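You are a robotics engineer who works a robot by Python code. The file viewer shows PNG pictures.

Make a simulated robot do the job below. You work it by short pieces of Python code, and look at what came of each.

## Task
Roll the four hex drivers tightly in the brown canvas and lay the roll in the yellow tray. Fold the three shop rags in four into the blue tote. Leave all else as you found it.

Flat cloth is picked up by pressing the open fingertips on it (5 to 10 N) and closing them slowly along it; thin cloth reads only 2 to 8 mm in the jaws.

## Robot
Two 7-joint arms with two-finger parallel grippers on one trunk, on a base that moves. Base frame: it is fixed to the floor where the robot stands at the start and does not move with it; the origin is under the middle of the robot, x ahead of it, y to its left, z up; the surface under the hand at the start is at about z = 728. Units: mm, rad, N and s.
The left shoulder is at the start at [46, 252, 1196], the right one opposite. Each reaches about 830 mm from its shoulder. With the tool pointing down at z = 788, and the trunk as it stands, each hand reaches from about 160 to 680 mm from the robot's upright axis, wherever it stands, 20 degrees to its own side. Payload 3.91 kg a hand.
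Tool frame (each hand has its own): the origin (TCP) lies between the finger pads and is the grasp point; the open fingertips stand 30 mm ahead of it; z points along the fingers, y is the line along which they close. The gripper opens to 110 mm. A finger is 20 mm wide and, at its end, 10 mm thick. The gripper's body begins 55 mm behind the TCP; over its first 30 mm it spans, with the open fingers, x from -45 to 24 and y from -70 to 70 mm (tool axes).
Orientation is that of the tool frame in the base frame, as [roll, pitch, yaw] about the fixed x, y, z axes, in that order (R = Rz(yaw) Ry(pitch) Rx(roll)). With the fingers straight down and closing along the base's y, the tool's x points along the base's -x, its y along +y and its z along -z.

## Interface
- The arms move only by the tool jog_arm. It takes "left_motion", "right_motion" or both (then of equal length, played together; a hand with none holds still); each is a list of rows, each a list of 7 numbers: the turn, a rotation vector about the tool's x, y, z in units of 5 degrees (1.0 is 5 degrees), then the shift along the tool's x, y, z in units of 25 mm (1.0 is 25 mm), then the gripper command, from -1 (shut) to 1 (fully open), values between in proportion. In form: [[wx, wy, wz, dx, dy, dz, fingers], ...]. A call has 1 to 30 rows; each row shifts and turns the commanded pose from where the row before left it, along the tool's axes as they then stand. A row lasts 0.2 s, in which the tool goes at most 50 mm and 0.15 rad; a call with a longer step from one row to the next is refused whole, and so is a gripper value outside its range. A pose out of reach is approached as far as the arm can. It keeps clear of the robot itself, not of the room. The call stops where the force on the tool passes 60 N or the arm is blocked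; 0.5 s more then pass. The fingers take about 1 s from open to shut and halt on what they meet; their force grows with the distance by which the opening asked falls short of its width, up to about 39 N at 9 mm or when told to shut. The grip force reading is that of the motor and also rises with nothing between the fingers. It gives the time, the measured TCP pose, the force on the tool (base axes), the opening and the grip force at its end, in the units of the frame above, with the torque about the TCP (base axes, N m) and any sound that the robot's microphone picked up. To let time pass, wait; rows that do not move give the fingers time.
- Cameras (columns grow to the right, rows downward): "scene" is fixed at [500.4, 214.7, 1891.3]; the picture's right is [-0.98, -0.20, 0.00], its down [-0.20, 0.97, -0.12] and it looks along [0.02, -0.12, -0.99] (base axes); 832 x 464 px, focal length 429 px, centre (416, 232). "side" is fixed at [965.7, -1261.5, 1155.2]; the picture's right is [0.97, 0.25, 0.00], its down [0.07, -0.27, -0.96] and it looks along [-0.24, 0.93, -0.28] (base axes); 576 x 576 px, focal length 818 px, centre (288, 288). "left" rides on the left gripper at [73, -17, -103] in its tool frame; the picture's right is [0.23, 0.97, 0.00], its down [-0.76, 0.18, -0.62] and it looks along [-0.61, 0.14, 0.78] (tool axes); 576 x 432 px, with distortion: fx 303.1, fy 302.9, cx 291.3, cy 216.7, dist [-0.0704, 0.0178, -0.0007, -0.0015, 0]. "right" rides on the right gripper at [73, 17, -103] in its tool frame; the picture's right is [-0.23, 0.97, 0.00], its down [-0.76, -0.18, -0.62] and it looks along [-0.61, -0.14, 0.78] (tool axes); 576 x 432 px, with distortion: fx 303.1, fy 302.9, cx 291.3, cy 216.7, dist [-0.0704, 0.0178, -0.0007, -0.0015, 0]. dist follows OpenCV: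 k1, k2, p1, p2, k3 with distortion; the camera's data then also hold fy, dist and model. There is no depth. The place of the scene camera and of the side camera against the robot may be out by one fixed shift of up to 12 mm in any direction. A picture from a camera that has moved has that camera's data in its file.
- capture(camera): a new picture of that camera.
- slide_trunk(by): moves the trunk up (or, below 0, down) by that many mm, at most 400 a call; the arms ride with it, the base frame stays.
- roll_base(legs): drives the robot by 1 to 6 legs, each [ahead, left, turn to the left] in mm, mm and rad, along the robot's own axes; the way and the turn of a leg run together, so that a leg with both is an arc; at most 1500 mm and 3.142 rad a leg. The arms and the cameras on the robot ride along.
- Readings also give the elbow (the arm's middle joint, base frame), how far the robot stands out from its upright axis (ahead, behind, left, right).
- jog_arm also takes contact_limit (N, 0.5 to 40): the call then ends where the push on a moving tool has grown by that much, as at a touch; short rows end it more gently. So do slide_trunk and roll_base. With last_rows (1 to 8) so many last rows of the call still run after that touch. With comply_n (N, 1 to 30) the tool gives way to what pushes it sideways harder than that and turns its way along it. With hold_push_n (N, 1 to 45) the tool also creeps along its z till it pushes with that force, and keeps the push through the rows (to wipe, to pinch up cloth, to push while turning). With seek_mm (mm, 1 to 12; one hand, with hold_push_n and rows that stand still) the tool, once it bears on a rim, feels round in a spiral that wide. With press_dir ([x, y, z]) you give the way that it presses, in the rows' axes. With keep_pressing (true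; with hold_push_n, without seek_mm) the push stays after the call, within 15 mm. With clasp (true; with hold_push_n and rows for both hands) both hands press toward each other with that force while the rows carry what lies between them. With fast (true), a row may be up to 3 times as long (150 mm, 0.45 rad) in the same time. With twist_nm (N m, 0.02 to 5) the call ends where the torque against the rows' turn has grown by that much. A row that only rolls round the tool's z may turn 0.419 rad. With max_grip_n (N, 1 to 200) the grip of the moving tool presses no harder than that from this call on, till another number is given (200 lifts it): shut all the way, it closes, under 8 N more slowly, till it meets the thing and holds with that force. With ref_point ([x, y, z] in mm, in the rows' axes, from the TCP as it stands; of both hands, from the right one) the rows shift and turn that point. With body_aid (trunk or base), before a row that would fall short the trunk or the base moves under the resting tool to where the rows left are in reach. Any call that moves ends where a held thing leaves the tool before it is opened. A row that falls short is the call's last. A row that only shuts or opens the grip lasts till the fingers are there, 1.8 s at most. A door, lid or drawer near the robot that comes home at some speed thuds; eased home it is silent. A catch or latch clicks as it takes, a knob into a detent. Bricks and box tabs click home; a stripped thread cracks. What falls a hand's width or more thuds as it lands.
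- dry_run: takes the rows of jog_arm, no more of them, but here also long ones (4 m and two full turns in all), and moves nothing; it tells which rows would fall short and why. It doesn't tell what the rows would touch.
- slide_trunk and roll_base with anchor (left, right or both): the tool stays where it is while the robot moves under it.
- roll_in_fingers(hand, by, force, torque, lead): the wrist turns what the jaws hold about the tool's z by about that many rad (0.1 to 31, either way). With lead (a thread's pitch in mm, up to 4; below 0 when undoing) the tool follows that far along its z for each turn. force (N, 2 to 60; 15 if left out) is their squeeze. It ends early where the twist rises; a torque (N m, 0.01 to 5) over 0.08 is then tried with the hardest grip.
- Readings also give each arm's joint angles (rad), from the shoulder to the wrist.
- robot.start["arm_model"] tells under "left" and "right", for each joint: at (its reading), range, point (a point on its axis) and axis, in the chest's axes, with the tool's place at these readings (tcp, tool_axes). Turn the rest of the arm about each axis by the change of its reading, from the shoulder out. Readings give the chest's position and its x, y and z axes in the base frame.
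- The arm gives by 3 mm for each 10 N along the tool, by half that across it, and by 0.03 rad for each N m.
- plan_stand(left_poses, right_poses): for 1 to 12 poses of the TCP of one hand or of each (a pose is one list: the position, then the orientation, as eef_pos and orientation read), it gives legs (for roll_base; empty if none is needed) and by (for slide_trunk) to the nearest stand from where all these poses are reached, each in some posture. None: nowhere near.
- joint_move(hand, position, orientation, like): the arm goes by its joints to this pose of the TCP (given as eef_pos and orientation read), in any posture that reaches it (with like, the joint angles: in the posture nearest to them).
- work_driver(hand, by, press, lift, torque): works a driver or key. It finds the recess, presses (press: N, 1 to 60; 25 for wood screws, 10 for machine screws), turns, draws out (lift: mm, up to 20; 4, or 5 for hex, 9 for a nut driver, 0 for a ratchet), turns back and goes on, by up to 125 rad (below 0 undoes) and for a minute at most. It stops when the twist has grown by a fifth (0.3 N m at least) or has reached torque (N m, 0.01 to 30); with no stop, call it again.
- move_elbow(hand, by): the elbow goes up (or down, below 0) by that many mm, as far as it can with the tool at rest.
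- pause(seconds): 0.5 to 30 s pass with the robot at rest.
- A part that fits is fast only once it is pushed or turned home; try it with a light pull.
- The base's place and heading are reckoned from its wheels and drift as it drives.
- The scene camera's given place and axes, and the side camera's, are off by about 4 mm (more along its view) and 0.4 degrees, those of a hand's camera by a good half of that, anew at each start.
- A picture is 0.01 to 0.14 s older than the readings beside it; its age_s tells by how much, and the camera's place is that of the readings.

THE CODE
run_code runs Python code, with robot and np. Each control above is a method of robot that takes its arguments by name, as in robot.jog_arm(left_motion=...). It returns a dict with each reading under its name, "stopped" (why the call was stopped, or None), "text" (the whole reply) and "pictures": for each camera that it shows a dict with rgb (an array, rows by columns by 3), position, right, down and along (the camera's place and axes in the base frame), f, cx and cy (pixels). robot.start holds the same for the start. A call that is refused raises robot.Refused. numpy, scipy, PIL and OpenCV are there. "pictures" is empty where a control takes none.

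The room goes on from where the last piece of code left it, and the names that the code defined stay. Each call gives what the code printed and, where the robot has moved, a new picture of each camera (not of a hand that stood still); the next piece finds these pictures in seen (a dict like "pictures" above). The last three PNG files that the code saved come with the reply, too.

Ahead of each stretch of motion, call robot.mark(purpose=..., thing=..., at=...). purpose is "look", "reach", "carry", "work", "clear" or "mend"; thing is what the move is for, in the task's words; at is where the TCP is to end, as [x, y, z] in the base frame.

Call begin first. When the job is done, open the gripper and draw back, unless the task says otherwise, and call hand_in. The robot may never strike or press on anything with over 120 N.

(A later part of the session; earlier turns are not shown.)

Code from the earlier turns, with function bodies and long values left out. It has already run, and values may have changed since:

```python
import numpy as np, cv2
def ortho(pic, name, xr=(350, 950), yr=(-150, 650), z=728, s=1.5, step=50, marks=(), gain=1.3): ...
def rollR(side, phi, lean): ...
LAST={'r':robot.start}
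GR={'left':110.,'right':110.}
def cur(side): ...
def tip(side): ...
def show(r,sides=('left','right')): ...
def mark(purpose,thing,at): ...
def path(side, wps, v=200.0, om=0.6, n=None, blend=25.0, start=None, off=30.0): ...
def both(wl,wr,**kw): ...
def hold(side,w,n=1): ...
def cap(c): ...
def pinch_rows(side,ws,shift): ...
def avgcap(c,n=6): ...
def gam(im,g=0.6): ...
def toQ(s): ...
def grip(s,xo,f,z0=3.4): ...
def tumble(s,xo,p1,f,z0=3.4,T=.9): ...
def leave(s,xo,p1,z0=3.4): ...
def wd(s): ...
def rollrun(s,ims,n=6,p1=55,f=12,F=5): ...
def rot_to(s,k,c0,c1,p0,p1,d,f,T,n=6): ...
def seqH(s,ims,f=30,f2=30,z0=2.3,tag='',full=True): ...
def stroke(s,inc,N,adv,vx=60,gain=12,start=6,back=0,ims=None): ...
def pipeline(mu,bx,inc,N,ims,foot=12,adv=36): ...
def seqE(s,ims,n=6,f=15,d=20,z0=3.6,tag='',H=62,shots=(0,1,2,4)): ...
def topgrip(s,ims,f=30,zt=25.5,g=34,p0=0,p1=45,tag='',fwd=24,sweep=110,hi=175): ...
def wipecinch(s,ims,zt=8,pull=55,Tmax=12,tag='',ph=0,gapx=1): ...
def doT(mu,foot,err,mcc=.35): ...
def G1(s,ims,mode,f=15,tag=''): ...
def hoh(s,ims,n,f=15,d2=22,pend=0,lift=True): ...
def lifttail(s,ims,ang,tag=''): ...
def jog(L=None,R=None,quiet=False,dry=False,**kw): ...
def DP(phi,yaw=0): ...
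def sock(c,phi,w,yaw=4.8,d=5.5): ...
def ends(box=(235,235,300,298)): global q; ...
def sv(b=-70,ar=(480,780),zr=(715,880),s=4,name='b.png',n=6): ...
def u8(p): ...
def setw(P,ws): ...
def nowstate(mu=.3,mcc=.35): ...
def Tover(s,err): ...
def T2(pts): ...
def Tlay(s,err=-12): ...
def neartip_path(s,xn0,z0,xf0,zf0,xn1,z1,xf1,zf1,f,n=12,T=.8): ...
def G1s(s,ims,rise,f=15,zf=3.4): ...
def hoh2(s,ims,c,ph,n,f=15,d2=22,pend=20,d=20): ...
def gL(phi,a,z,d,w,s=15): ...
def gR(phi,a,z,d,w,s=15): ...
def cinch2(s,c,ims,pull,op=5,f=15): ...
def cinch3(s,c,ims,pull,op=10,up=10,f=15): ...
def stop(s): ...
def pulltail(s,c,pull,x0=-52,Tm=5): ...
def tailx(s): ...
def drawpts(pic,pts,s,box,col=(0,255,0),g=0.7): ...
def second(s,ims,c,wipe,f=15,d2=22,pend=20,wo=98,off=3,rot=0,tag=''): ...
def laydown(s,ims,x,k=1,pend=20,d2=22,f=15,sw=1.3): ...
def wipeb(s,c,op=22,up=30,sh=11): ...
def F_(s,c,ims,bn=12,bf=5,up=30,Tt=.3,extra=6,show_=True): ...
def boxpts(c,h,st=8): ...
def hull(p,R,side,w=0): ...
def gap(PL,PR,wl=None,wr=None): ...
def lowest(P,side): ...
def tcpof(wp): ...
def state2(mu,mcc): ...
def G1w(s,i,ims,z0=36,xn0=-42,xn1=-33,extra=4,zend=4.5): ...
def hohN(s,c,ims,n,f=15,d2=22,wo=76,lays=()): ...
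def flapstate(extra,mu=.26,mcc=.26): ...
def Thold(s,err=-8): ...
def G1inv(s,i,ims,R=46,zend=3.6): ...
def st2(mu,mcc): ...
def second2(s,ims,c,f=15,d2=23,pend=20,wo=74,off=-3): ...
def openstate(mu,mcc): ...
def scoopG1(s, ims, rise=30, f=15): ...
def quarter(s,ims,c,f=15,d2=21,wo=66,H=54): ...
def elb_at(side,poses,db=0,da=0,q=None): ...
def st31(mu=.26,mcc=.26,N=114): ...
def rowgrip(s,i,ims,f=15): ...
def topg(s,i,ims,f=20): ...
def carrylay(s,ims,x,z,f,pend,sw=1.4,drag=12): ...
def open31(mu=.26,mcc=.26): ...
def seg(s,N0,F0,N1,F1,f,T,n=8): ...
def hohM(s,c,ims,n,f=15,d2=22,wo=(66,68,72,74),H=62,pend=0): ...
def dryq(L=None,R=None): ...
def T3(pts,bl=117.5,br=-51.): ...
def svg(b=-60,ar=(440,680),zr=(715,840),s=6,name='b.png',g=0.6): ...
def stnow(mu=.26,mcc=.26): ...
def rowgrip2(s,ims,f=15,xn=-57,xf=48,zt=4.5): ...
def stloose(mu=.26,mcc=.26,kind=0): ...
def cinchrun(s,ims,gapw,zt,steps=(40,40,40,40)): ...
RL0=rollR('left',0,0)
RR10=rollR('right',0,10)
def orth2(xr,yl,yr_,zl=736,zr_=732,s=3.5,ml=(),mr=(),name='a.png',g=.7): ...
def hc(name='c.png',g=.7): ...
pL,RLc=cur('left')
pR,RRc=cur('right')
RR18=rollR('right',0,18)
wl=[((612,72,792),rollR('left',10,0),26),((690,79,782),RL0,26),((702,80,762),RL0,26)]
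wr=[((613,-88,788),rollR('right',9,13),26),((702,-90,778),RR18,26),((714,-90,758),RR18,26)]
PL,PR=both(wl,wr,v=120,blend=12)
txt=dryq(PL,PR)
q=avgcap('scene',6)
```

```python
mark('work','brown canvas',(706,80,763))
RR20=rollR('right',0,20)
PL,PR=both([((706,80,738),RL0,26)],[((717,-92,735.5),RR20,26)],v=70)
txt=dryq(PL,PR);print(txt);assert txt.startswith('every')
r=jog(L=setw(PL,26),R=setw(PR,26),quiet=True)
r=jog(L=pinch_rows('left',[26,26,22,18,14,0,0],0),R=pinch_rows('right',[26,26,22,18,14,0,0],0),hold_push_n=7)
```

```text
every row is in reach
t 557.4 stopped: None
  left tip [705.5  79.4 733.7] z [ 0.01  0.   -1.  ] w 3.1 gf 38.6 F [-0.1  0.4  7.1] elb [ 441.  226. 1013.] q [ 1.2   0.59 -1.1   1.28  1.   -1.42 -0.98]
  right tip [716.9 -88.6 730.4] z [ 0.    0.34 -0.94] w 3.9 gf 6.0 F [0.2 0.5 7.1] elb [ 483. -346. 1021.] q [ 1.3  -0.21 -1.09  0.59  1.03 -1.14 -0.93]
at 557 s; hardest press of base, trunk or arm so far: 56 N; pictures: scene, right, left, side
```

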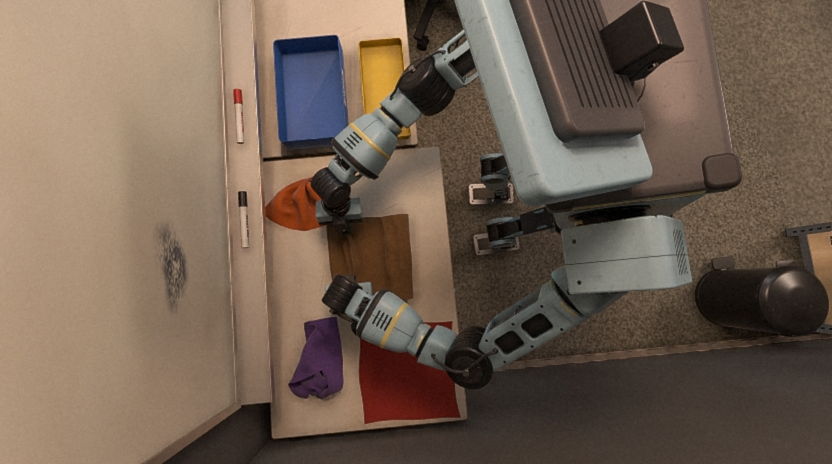

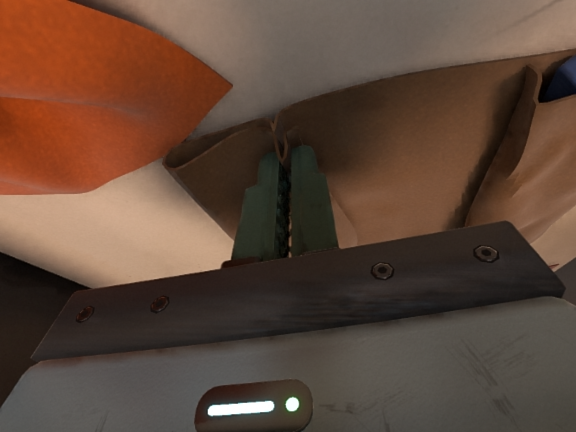

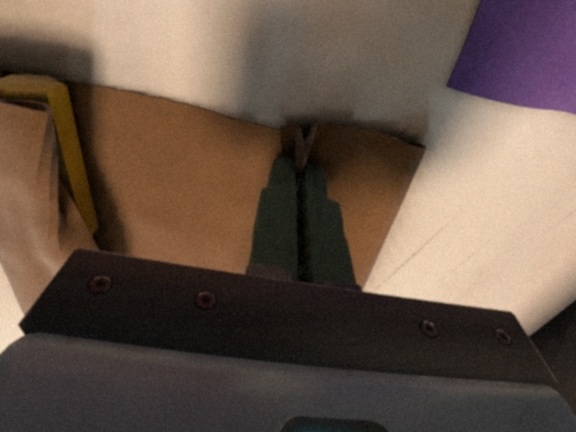

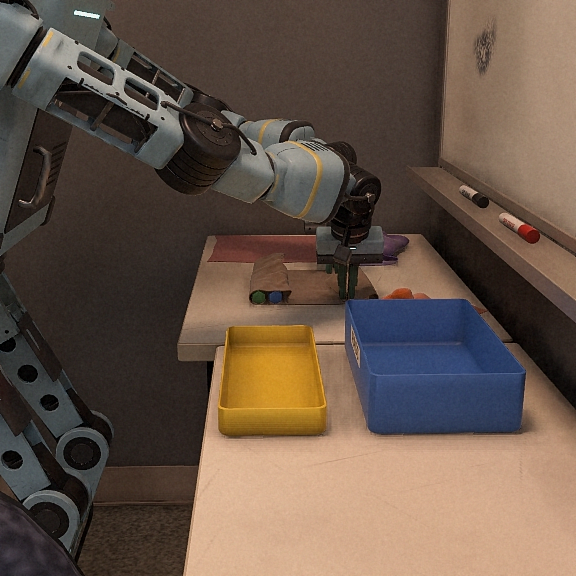

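```python
import inspect
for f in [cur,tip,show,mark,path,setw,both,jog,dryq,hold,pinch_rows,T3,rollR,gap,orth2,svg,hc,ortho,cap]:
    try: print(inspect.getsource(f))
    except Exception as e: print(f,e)
show()
```

```text
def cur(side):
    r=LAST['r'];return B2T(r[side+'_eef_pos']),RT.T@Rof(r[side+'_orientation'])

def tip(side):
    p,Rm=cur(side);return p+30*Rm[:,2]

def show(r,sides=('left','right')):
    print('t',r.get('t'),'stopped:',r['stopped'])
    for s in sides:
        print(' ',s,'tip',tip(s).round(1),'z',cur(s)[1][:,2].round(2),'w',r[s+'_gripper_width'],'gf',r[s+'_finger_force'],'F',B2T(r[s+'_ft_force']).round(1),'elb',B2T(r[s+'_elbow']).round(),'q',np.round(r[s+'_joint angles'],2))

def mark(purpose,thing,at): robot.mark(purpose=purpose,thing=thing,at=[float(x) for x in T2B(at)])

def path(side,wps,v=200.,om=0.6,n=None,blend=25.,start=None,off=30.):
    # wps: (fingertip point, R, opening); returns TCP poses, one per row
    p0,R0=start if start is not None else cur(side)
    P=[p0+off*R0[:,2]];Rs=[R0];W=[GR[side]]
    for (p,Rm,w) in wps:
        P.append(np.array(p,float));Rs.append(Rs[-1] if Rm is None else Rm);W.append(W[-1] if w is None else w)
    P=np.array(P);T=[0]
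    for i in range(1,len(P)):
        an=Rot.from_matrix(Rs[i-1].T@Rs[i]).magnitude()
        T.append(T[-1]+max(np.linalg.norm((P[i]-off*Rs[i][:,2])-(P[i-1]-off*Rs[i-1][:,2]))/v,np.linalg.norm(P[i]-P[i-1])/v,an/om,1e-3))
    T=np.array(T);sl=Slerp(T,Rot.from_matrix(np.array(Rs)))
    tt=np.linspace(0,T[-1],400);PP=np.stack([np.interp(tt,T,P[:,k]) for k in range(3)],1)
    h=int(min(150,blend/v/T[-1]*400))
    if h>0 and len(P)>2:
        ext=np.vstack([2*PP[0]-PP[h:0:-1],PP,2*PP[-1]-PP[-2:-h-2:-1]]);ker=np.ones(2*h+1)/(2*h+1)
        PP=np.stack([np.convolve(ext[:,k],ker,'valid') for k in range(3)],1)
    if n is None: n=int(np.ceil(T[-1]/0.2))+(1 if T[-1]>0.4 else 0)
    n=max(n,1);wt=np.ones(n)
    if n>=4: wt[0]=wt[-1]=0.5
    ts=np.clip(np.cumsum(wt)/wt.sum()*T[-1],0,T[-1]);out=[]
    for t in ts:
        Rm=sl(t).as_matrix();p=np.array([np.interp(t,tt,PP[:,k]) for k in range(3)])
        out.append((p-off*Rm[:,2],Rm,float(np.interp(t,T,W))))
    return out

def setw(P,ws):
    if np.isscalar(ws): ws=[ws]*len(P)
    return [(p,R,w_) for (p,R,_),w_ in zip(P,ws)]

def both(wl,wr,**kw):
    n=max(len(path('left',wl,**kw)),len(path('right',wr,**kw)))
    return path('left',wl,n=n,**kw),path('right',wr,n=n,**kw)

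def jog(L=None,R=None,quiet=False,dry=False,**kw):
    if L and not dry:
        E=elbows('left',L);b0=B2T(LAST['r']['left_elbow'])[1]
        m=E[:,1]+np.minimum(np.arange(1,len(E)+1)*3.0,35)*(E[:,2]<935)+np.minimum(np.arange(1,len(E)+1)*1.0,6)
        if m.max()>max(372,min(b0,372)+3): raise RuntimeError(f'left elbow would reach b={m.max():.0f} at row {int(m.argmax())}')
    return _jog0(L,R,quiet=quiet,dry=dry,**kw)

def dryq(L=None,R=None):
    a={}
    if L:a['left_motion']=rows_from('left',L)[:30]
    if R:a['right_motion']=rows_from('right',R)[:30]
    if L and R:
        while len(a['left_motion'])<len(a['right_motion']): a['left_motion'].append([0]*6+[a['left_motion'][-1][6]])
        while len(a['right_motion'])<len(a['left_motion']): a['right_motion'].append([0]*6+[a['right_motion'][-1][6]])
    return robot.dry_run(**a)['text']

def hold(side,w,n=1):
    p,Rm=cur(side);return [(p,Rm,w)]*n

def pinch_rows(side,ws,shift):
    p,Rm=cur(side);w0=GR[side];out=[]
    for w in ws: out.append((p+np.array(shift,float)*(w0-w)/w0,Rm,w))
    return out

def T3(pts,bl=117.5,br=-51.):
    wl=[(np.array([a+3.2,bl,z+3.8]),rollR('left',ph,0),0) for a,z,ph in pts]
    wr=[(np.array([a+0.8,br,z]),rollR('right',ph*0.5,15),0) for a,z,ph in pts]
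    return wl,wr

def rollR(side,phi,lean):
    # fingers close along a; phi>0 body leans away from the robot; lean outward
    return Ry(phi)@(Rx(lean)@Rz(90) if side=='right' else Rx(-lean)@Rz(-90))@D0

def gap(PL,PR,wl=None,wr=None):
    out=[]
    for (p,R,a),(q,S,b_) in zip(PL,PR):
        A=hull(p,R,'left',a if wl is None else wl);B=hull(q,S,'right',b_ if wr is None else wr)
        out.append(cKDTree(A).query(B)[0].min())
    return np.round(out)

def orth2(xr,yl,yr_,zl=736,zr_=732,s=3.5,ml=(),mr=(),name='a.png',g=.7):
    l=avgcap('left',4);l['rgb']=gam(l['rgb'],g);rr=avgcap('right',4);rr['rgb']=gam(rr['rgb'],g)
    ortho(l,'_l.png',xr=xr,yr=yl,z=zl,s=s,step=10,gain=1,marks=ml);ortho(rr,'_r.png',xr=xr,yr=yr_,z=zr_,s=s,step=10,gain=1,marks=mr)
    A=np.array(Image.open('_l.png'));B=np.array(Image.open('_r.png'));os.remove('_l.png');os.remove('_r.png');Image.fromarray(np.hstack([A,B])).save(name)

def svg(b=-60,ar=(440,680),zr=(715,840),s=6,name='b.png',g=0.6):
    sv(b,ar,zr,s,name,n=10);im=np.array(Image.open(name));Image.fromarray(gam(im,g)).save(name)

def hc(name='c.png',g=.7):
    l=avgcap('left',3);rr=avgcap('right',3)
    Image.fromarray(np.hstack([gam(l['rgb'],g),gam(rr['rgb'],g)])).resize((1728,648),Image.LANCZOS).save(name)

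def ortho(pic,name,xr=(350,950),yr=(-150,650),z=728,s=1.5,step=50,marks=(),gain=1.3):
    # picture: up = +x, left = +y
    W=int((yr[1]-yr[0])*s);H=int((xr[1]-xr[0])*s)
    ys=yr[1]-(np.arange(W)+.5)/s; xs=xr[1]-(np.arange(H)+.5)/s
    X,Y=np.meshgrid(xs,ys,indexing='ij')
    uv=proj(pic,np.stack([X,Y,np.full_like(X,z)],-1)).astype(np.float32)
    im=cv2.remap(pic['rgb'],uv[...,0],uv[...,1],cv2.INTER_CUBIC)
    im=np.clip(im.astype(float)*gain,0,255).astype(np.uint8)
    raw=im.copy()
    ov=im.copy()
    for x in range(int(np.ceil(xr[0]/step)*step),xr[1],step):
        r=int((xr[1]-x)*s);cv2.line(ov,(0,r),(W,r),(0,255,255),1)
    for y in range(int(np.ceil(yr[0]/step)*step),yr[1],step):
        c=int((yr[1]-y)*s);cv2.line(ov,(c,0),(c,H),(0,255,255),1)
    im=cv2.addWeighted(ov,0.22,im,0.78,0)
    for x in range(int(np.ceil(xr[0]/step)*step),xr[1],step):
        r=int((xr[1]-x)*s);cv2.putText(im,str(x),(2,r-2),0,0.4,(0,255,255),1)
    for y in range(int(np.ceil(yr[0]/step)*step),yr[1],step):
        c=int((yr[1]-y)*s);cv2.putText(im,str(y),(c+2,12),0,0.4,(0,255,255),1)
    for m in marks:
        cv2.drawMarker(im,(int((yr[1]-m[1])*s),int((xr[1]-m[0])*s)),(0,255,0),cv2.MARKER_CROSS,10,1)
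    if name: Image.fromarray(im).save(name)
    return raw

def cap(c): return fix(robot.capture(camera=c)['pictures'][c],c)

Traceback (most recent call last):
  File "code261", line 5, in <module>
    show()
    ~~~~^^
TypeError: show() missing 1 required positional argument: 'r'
at 557 s; hardest press of base, trunk or arm so far: 56 N; pictures: none, as the robot has not moved
```

```python
show(LAST['r'])
print(GR)
hc()
sc=avgcap('scene',6);sc['rgb']=gam(sc['rgb'],.7)
ortho(sc,'a.png',xr=(430,950),yr=(-300,430),z=732,s=1.6,step=50,gain=1)
svg(-100,(480,860),(715,860),4)
```

```text
t 557.4 stopped: None
  left tip [705.5  79.4 733.7] z [ 0.01  0.   -1.  ] w 3.1 gf 38.6 F [-0.1  0.4  7.1] elb [ 441.  226. 1013.] q [ 1.2   0.59 -1.1   1.28  1.   -1.42 -0.98]
  right tip [716.9 -88.6 730.4] z [ 0.    0.34 -0.94] w 3.9 gf 6.0 F [0.2 0.5 7.1] elb [ 483. -346. 1021.] q [ 1.3  -0.21 -1.09  0.59  1.03 -1.14 -0.93]
{'left': 0, 'right': 0}
at 557 s; hardest press of base, trunk or arm so far: 56 N; pictures: c.png, a.png, b.png
```

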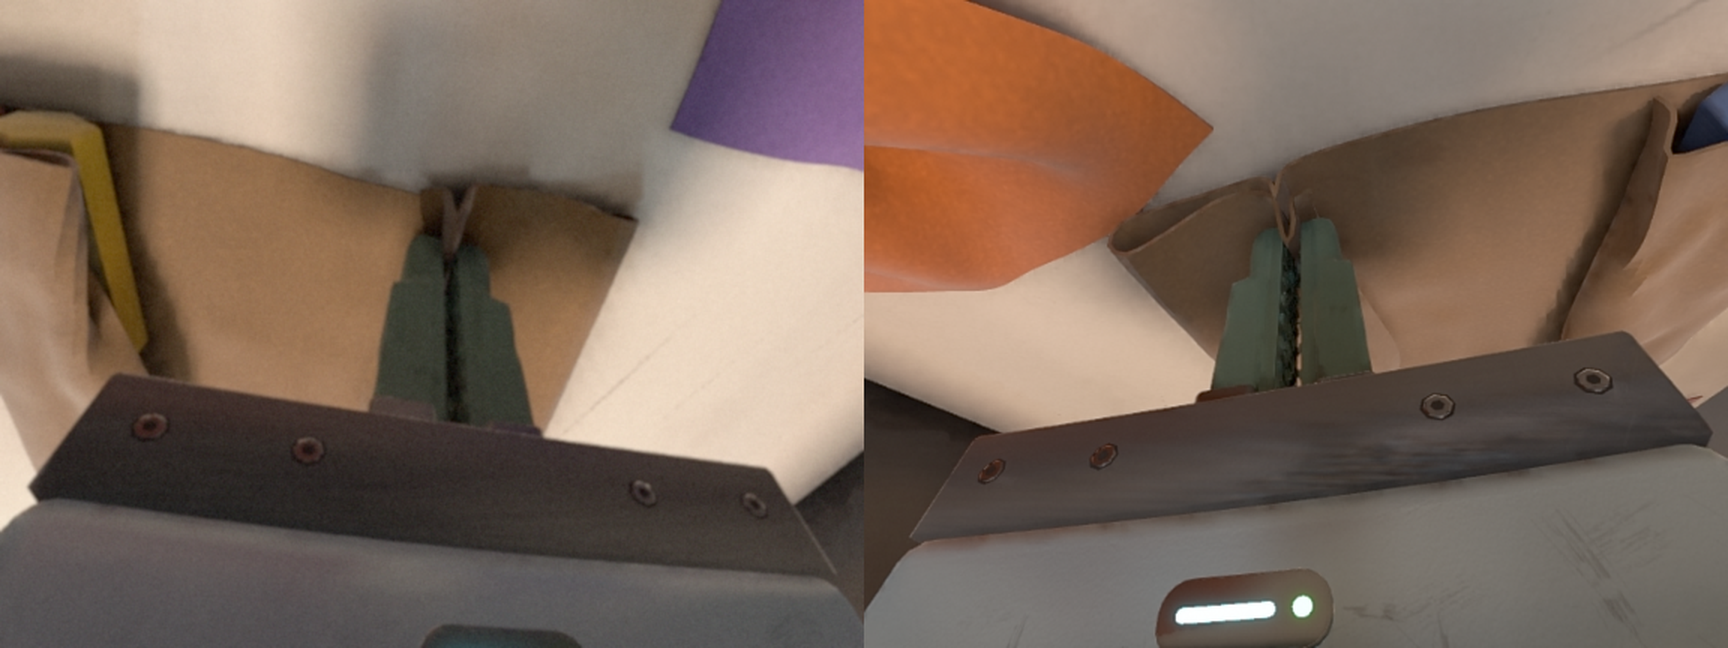

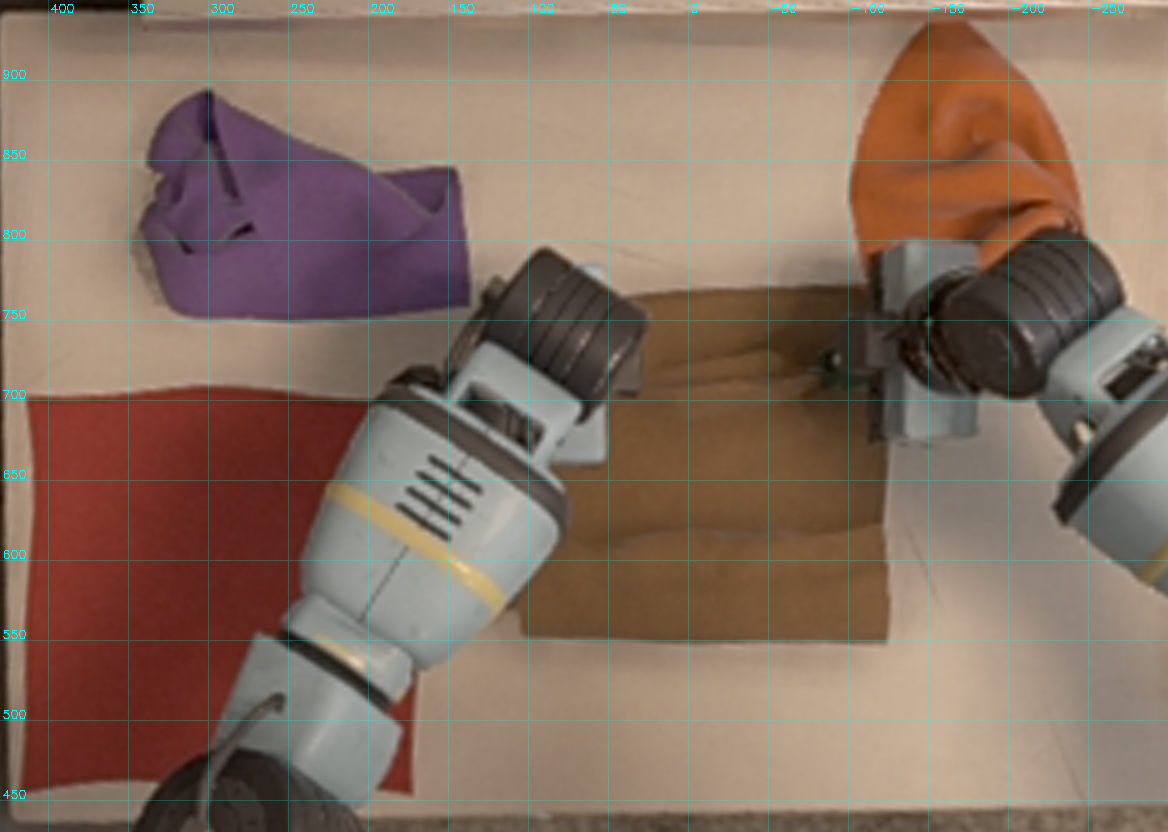

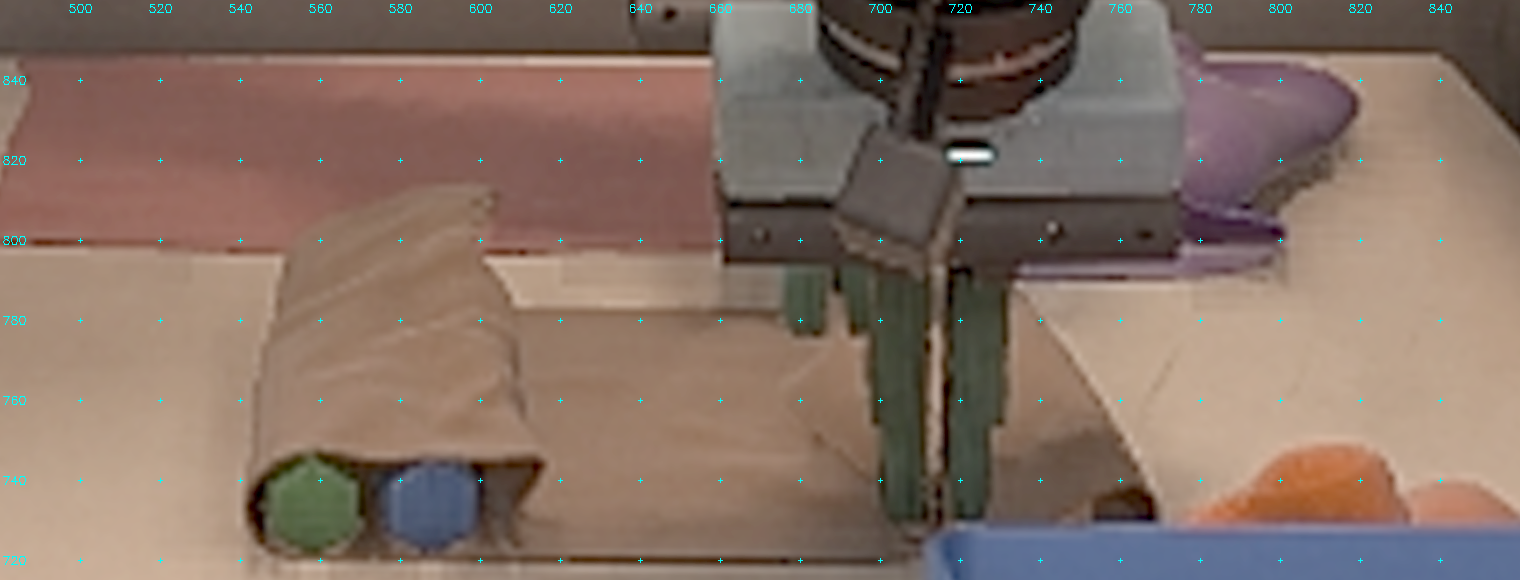

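```python
mark('work','brown canvas',(700,79,765))
tl=tip('left');tr_=tip('right')
L,R=both([(tl+np.array([-5,0,32]),None,0)],[(tr_+np.array([-5,0,32]),None,0)],v=60)
L=hold('left',0,2)+L;R=hold('right',0,2)+R
print(dryq(L,R))
r=jog(L,R,max_grip_n=200)
hc();svg(-100,(480,860),(715,860),4)
```

```text
every row is in reach
t 559.1 stopped: None
  left tip [700.9  79.7 762.4] z [ 0.01  0.   -1.  ] w 3.1 gf 38.7 F [ 0.5  0.9 -0.1] elb [ 439.  238. 1022.] q [ 1.22  0.63 -1.08  1.38  1.02 -1.49 -0.94]
  right tip [711.9 -89.2 757.9] z [ 0.    0.34 -0.94] w 3.9 gf 5.5 F [0.  0.7 0.1] elb [ 487. -369. 1017.] q [ 1.3  -0.14 -1.1   0.78  1.01 -1.23 -0.81]
at 559 s; hardest press of base, trunk or arm so far: 56 N; pictures: scene, right, left, side, c.png, b.png
```

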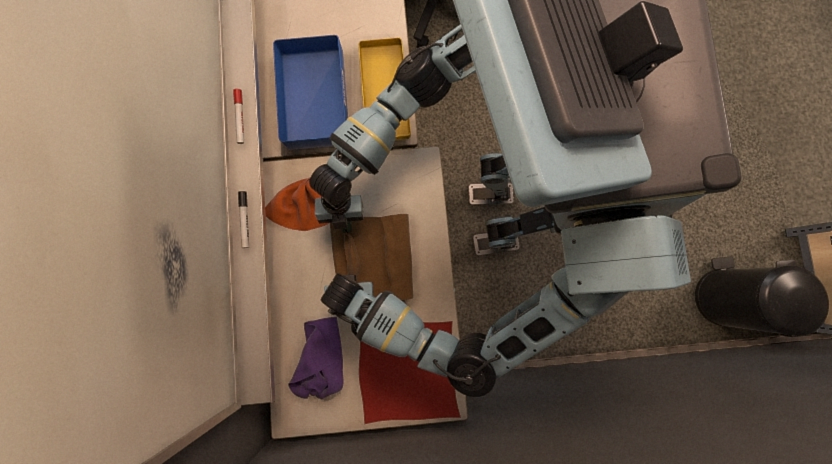

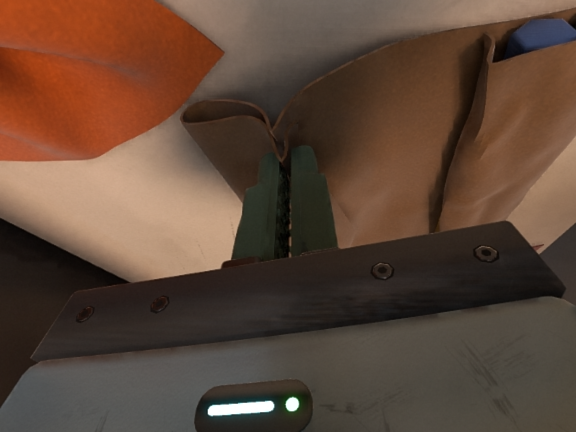

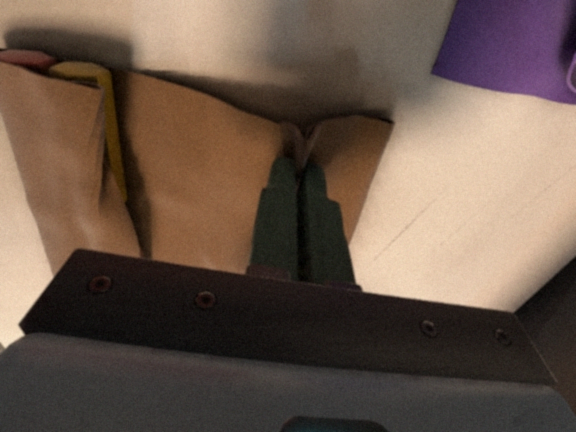

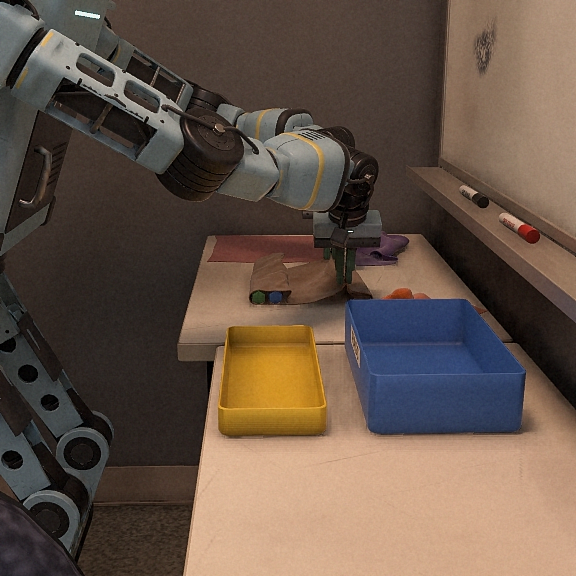

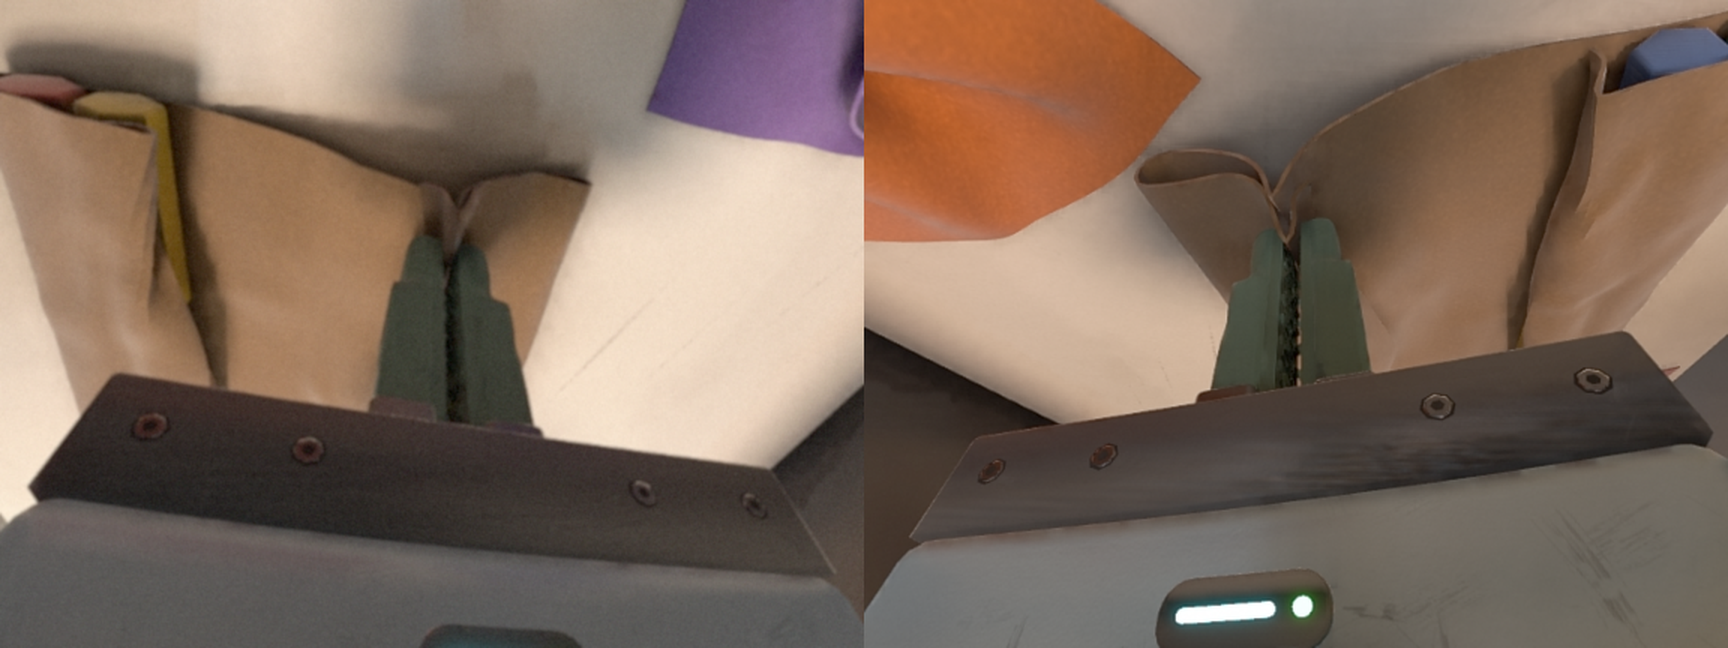

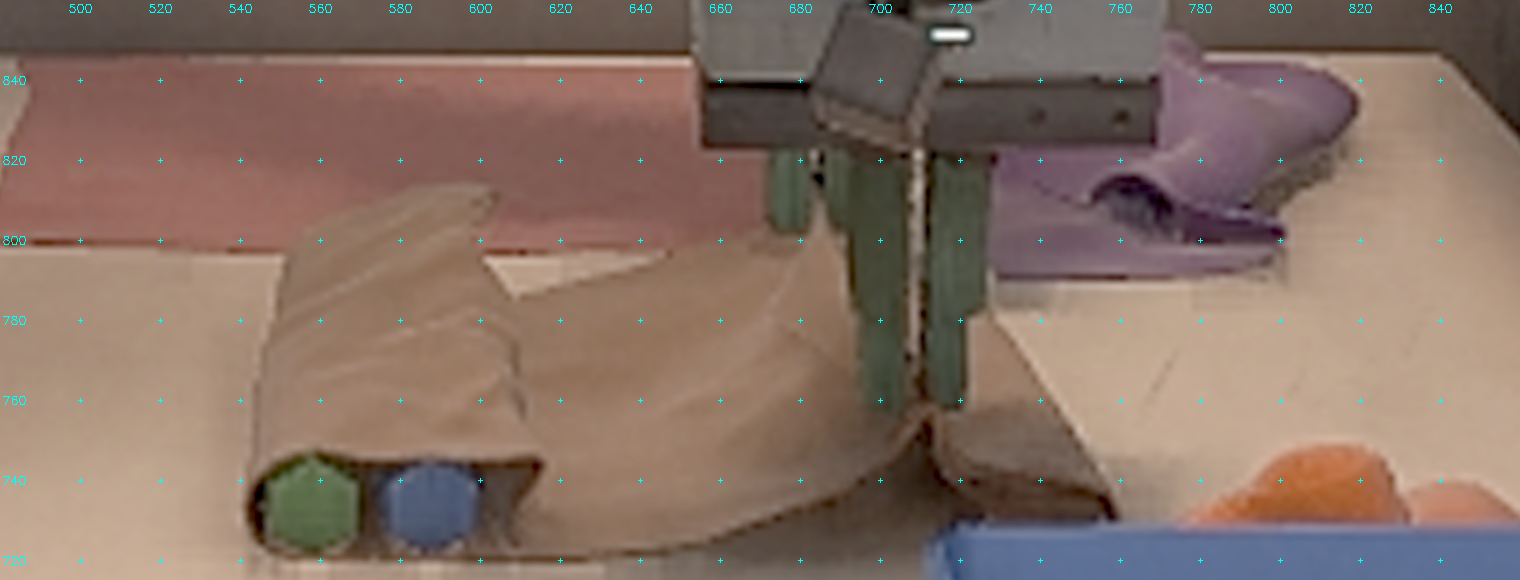

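```python
mark('mend','brown canvas',(718,79,736))
L,R=both([((705.5,79.4,736.0),RL0,0)],[((716.9,-88.6,732.8),RR20,0)],v=60)
print(dryq(L,R))
r=jog(L,R)
def spread_rows(side,ws,shift):
    p,Rm=cur(side);return [(p+np.array(shift,float)*w/ws[-1],Rm,w) for w in ws]
ws=[0,0,6,12,18,24,30,30]
r=jog(spread_rows('left',ws,(14,0,0)),spread_rows('right',ws,(14,0,0)),hold_push_n=4)
hc();svg(-100,(480,860),(715,860),4)
orth2((640,820),(20,140),(-150,-30),zl=735,zr_=731,s=5)
```

```text
every row is in reach
t 560.4 stopped: None
  left tip [705.8  79.4 735.9] z [-0.01 -0.01 -1.  ] w 3.1 gf 39.4 F [-0.1  0.4  0.4] elb [ 441.  226. 1013.] q [ 1.2   0.59 -1.09  1.28  1.01 -1.44 -0.99]
  right tip [716.8 -88.4 733.3] z [-0.    0.35 -0.94] w 3.9 gf 5.4 F [-0.3  0.6  0.8] elb [ 483. -350. 1019.] q [ 1.3  -0.19 -1.08  0.62  1.02 -1.15 -0.92]
t 562.3 stopped: None
  left tip [718.3  79.2 733.5] z [-0.01 -0.   -1.  ] w 29.9 gf 0.6 F [-1.5  1.4  5.3] elb [ 450.  214. 1014.] q [ 1.22  0.55 -1.09  1.2   1.01 -1.43 -1.03]
  right tip [729.9 -87.  730.4] z [-0.    0.35 -0.94] w 29.9 gf 0.9 F [-1.5  0.5  5.3] elb [ 485. -314. 1046.] q [ 1.37 -0.31 -1.04  0.33  1.07 -1.09 -1.08]
at 562 s; hardest press of base, trunk or arm so far: 56 N; pictures: scene, right, left, side, c.png, b.png, a.png
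```

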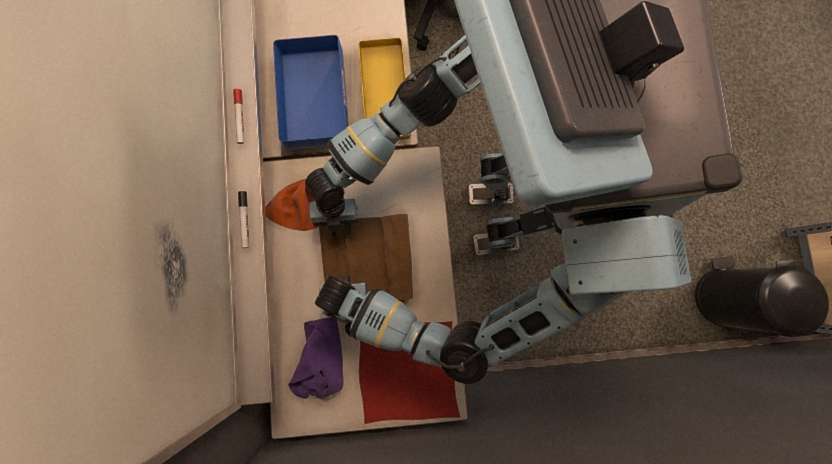

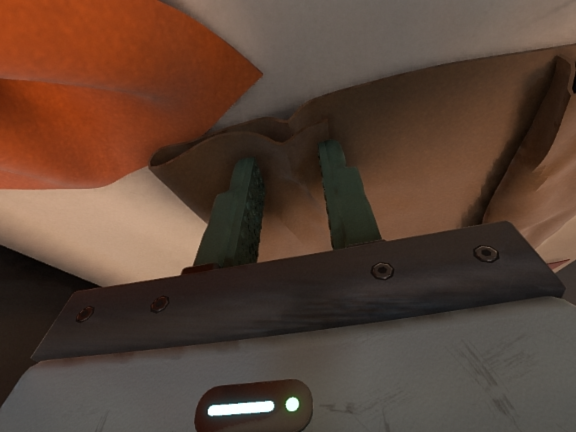

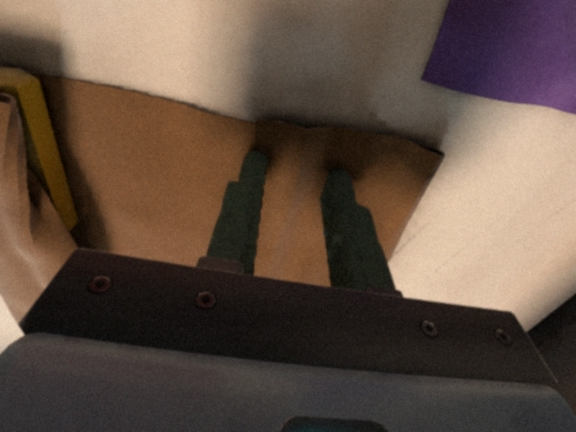

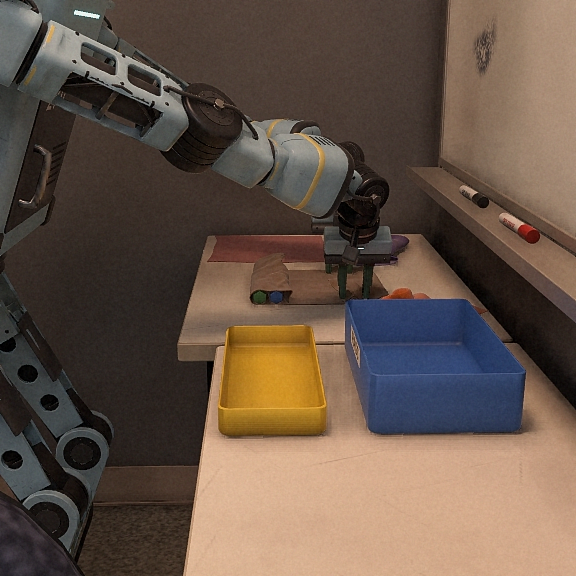

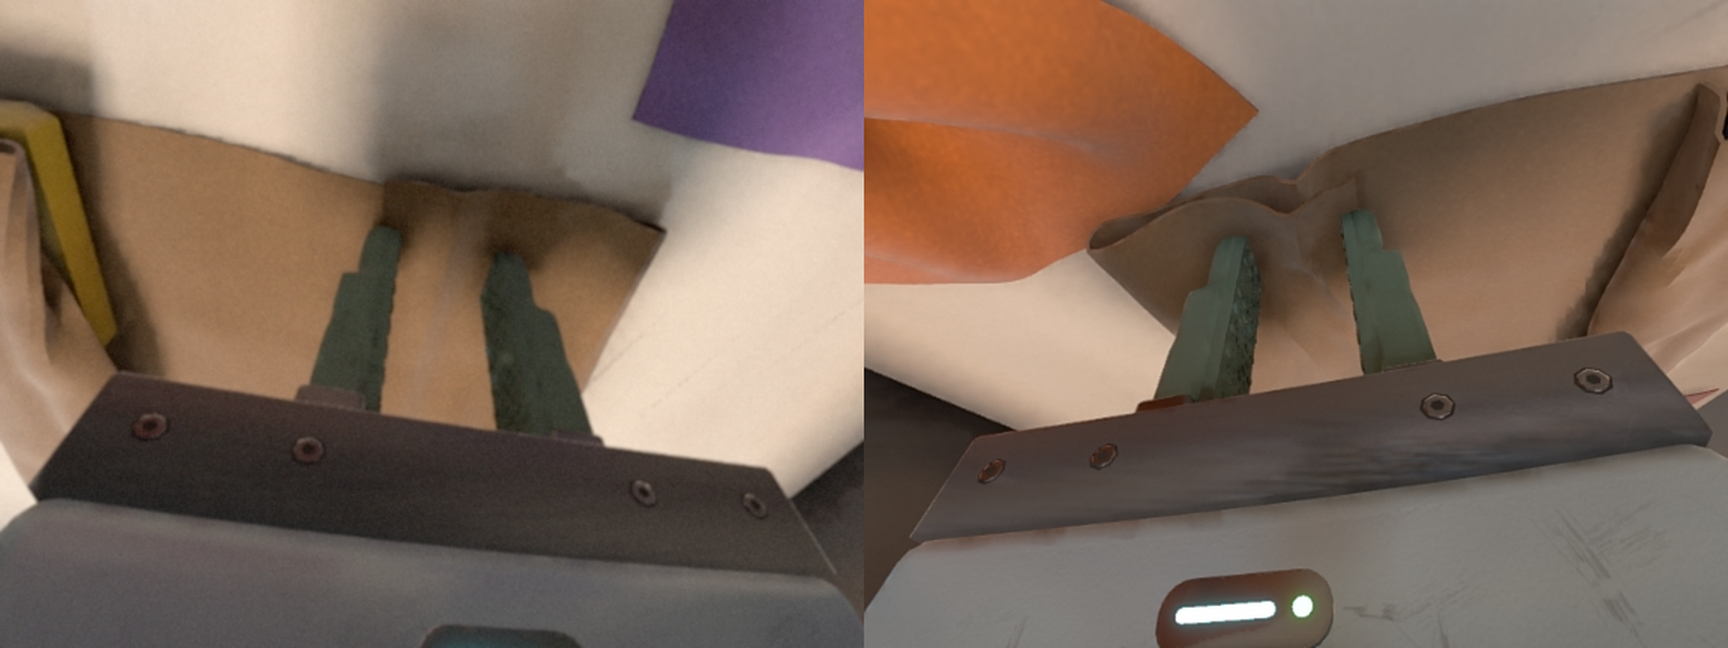

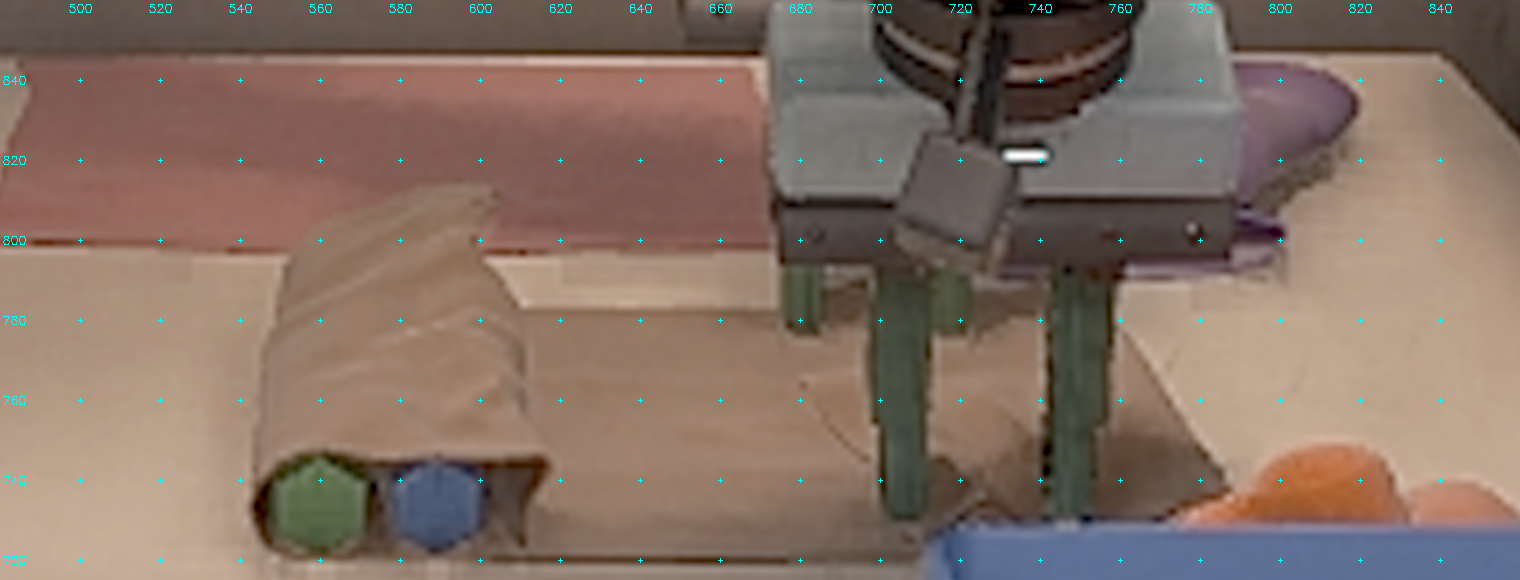

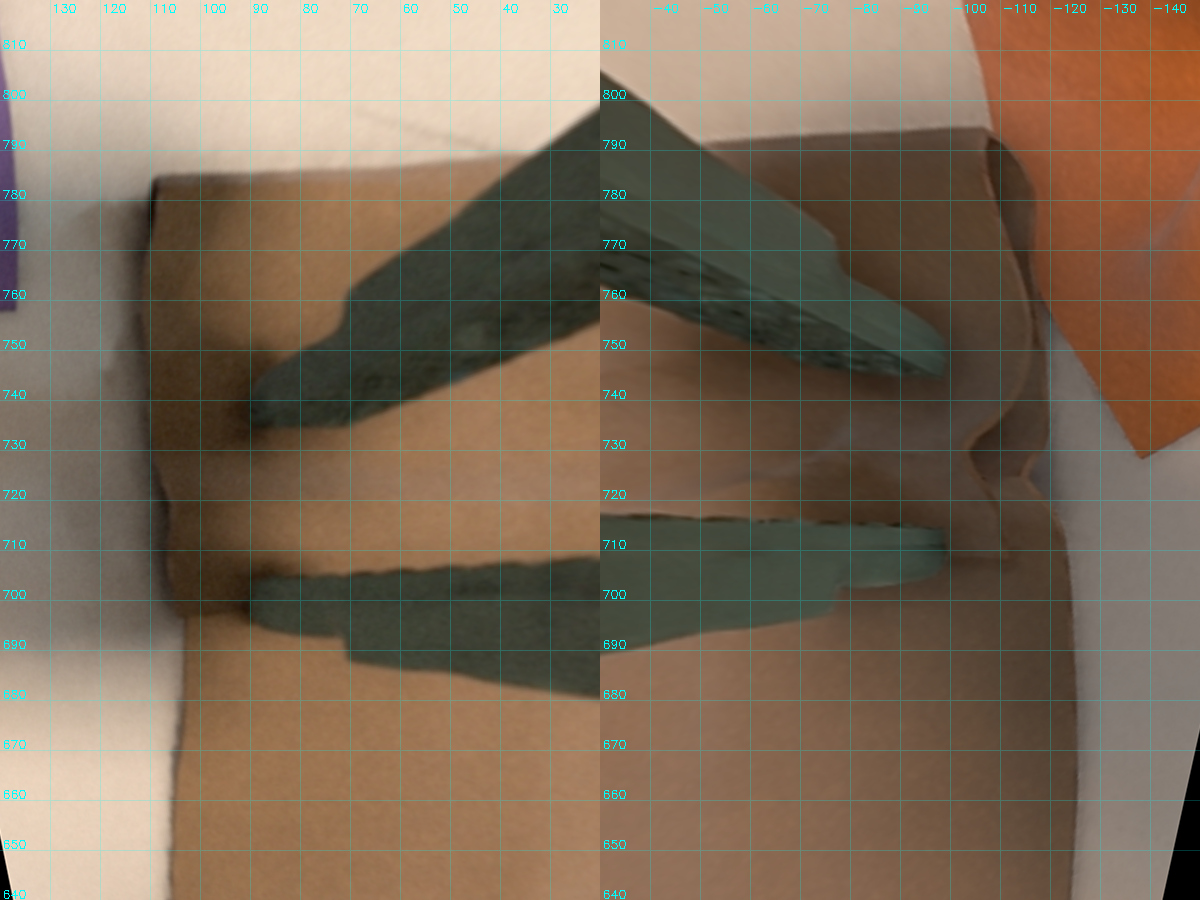

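```python
for lean in (20,24,28):
    Rr=rollR('right',0,lean)
    L,R=both([((721,79.4,744),RL0,28),((730,79.4,745),RL0,26),((732,79.4,740),RL0,26)],[((732,-86,741),Rr,28),((741,-85,742),Rr,26),((743,-85,738),Rr,26)],v=50,blend=4)
    print(lean,dryq(L,R))
r=LAST['r'];print(r.keys())
```

```text
20 right hand would fall short: row 3, 4 (row 3: the arm is stretched; short by 6.0 mm and 0.0 rad; the last pose is in reach with the trunk moved by -100.0 mm; with body_aid the robot looks for a place from which the rows are in reach)
24 every row is in reach
28 every row is in reach
dict_keys(['stopped', 'text', 't', 'left_eef_pos', 'left_orientation', 'left_ft_force', 'left_torque', 'left_gripper_width', 'left_finger_force', 'left_joint angles', 'left_elbow', 'right_eef_pos', 'right_orientation', 'right_ft_force', 'right_torque', 'right_gripper_width', 'right_finger_force', 'right_joint angles', 'right_elbow', "left joints allow a turn about the tool's z of", "right joints allow a turn about the tool's z of", 'trunk travel left (down, up)', 'robot x, y, heading', 'stands out', 'chest position', 'chest axes', 'hardest press of base, trunk or arm so far', 'stops so far', 'pictures'])
at 562 s; hardest press of base, trunk or arm so far: 56 N; pictures: scene, side
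```

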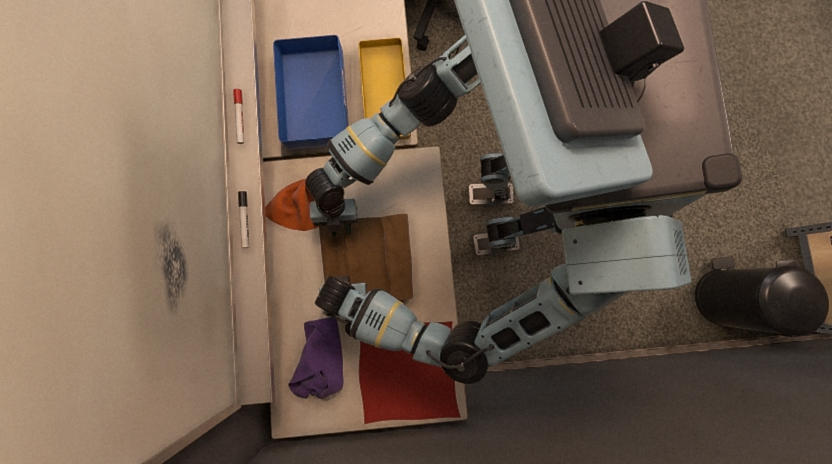

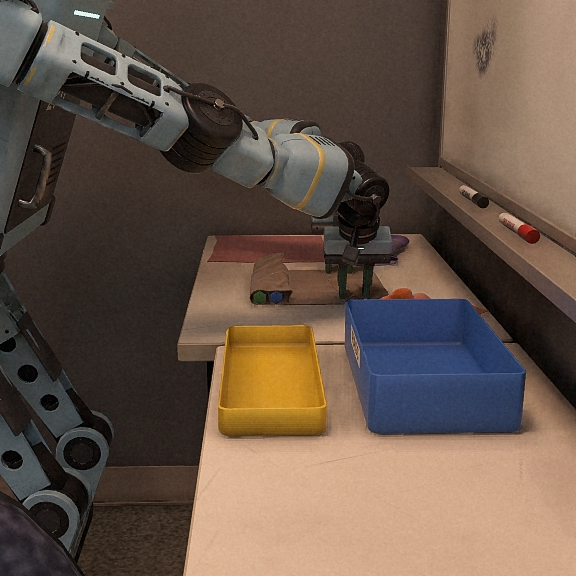

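```python
RR26=rollR('right',0,26)
mark('mend','brown canvas',(732,79,764))
L,R=both([((721,79.4,744),RL0,28),((730,79.4,745),RL0,26),((732,79.4,741),RL0,26)],[((732,-86,741),RR26,28),((741,-86,742),RR26,26),((743,-86,739),RR26,26)],v=50,blend=4)
d=dryq(L,R);print(d)
if d.startswith('every'):
    r=jog(L,R)
    orth2((640,820),(20,140),(-150,-30),zl=735,zr_=731,s=5,ml=[tip('left')],mr=[tip('right')])
    hc()
```

```text
every row is in reach
t 563.9 stopped: None
  left tip [733.1  79.8 740.1] z [ 0.01  0.   -1.  ] w 26.8 gf 0.0 F [-0.   1.4  0. ] elb [ 458.  207. 1019.] q [ 1.25  0.52 -1.08  1.15  1.   -1.43 -1.05]
  right tip [743.  -86.3 738.7] z [ 0.    0.44 -0.9 ] w 23.9 gf 0.0 F [-0.2  0.4  0.5] elb [ 489. -319. 1050.] q [ 1.38 -0.3  -0.96  0.29  1.14 -1.05 -1.19]
at 564 s; hardest press of base, trunk or arm so far: 56 N; pictures: scene, right, left, side, a.png, c.png
```

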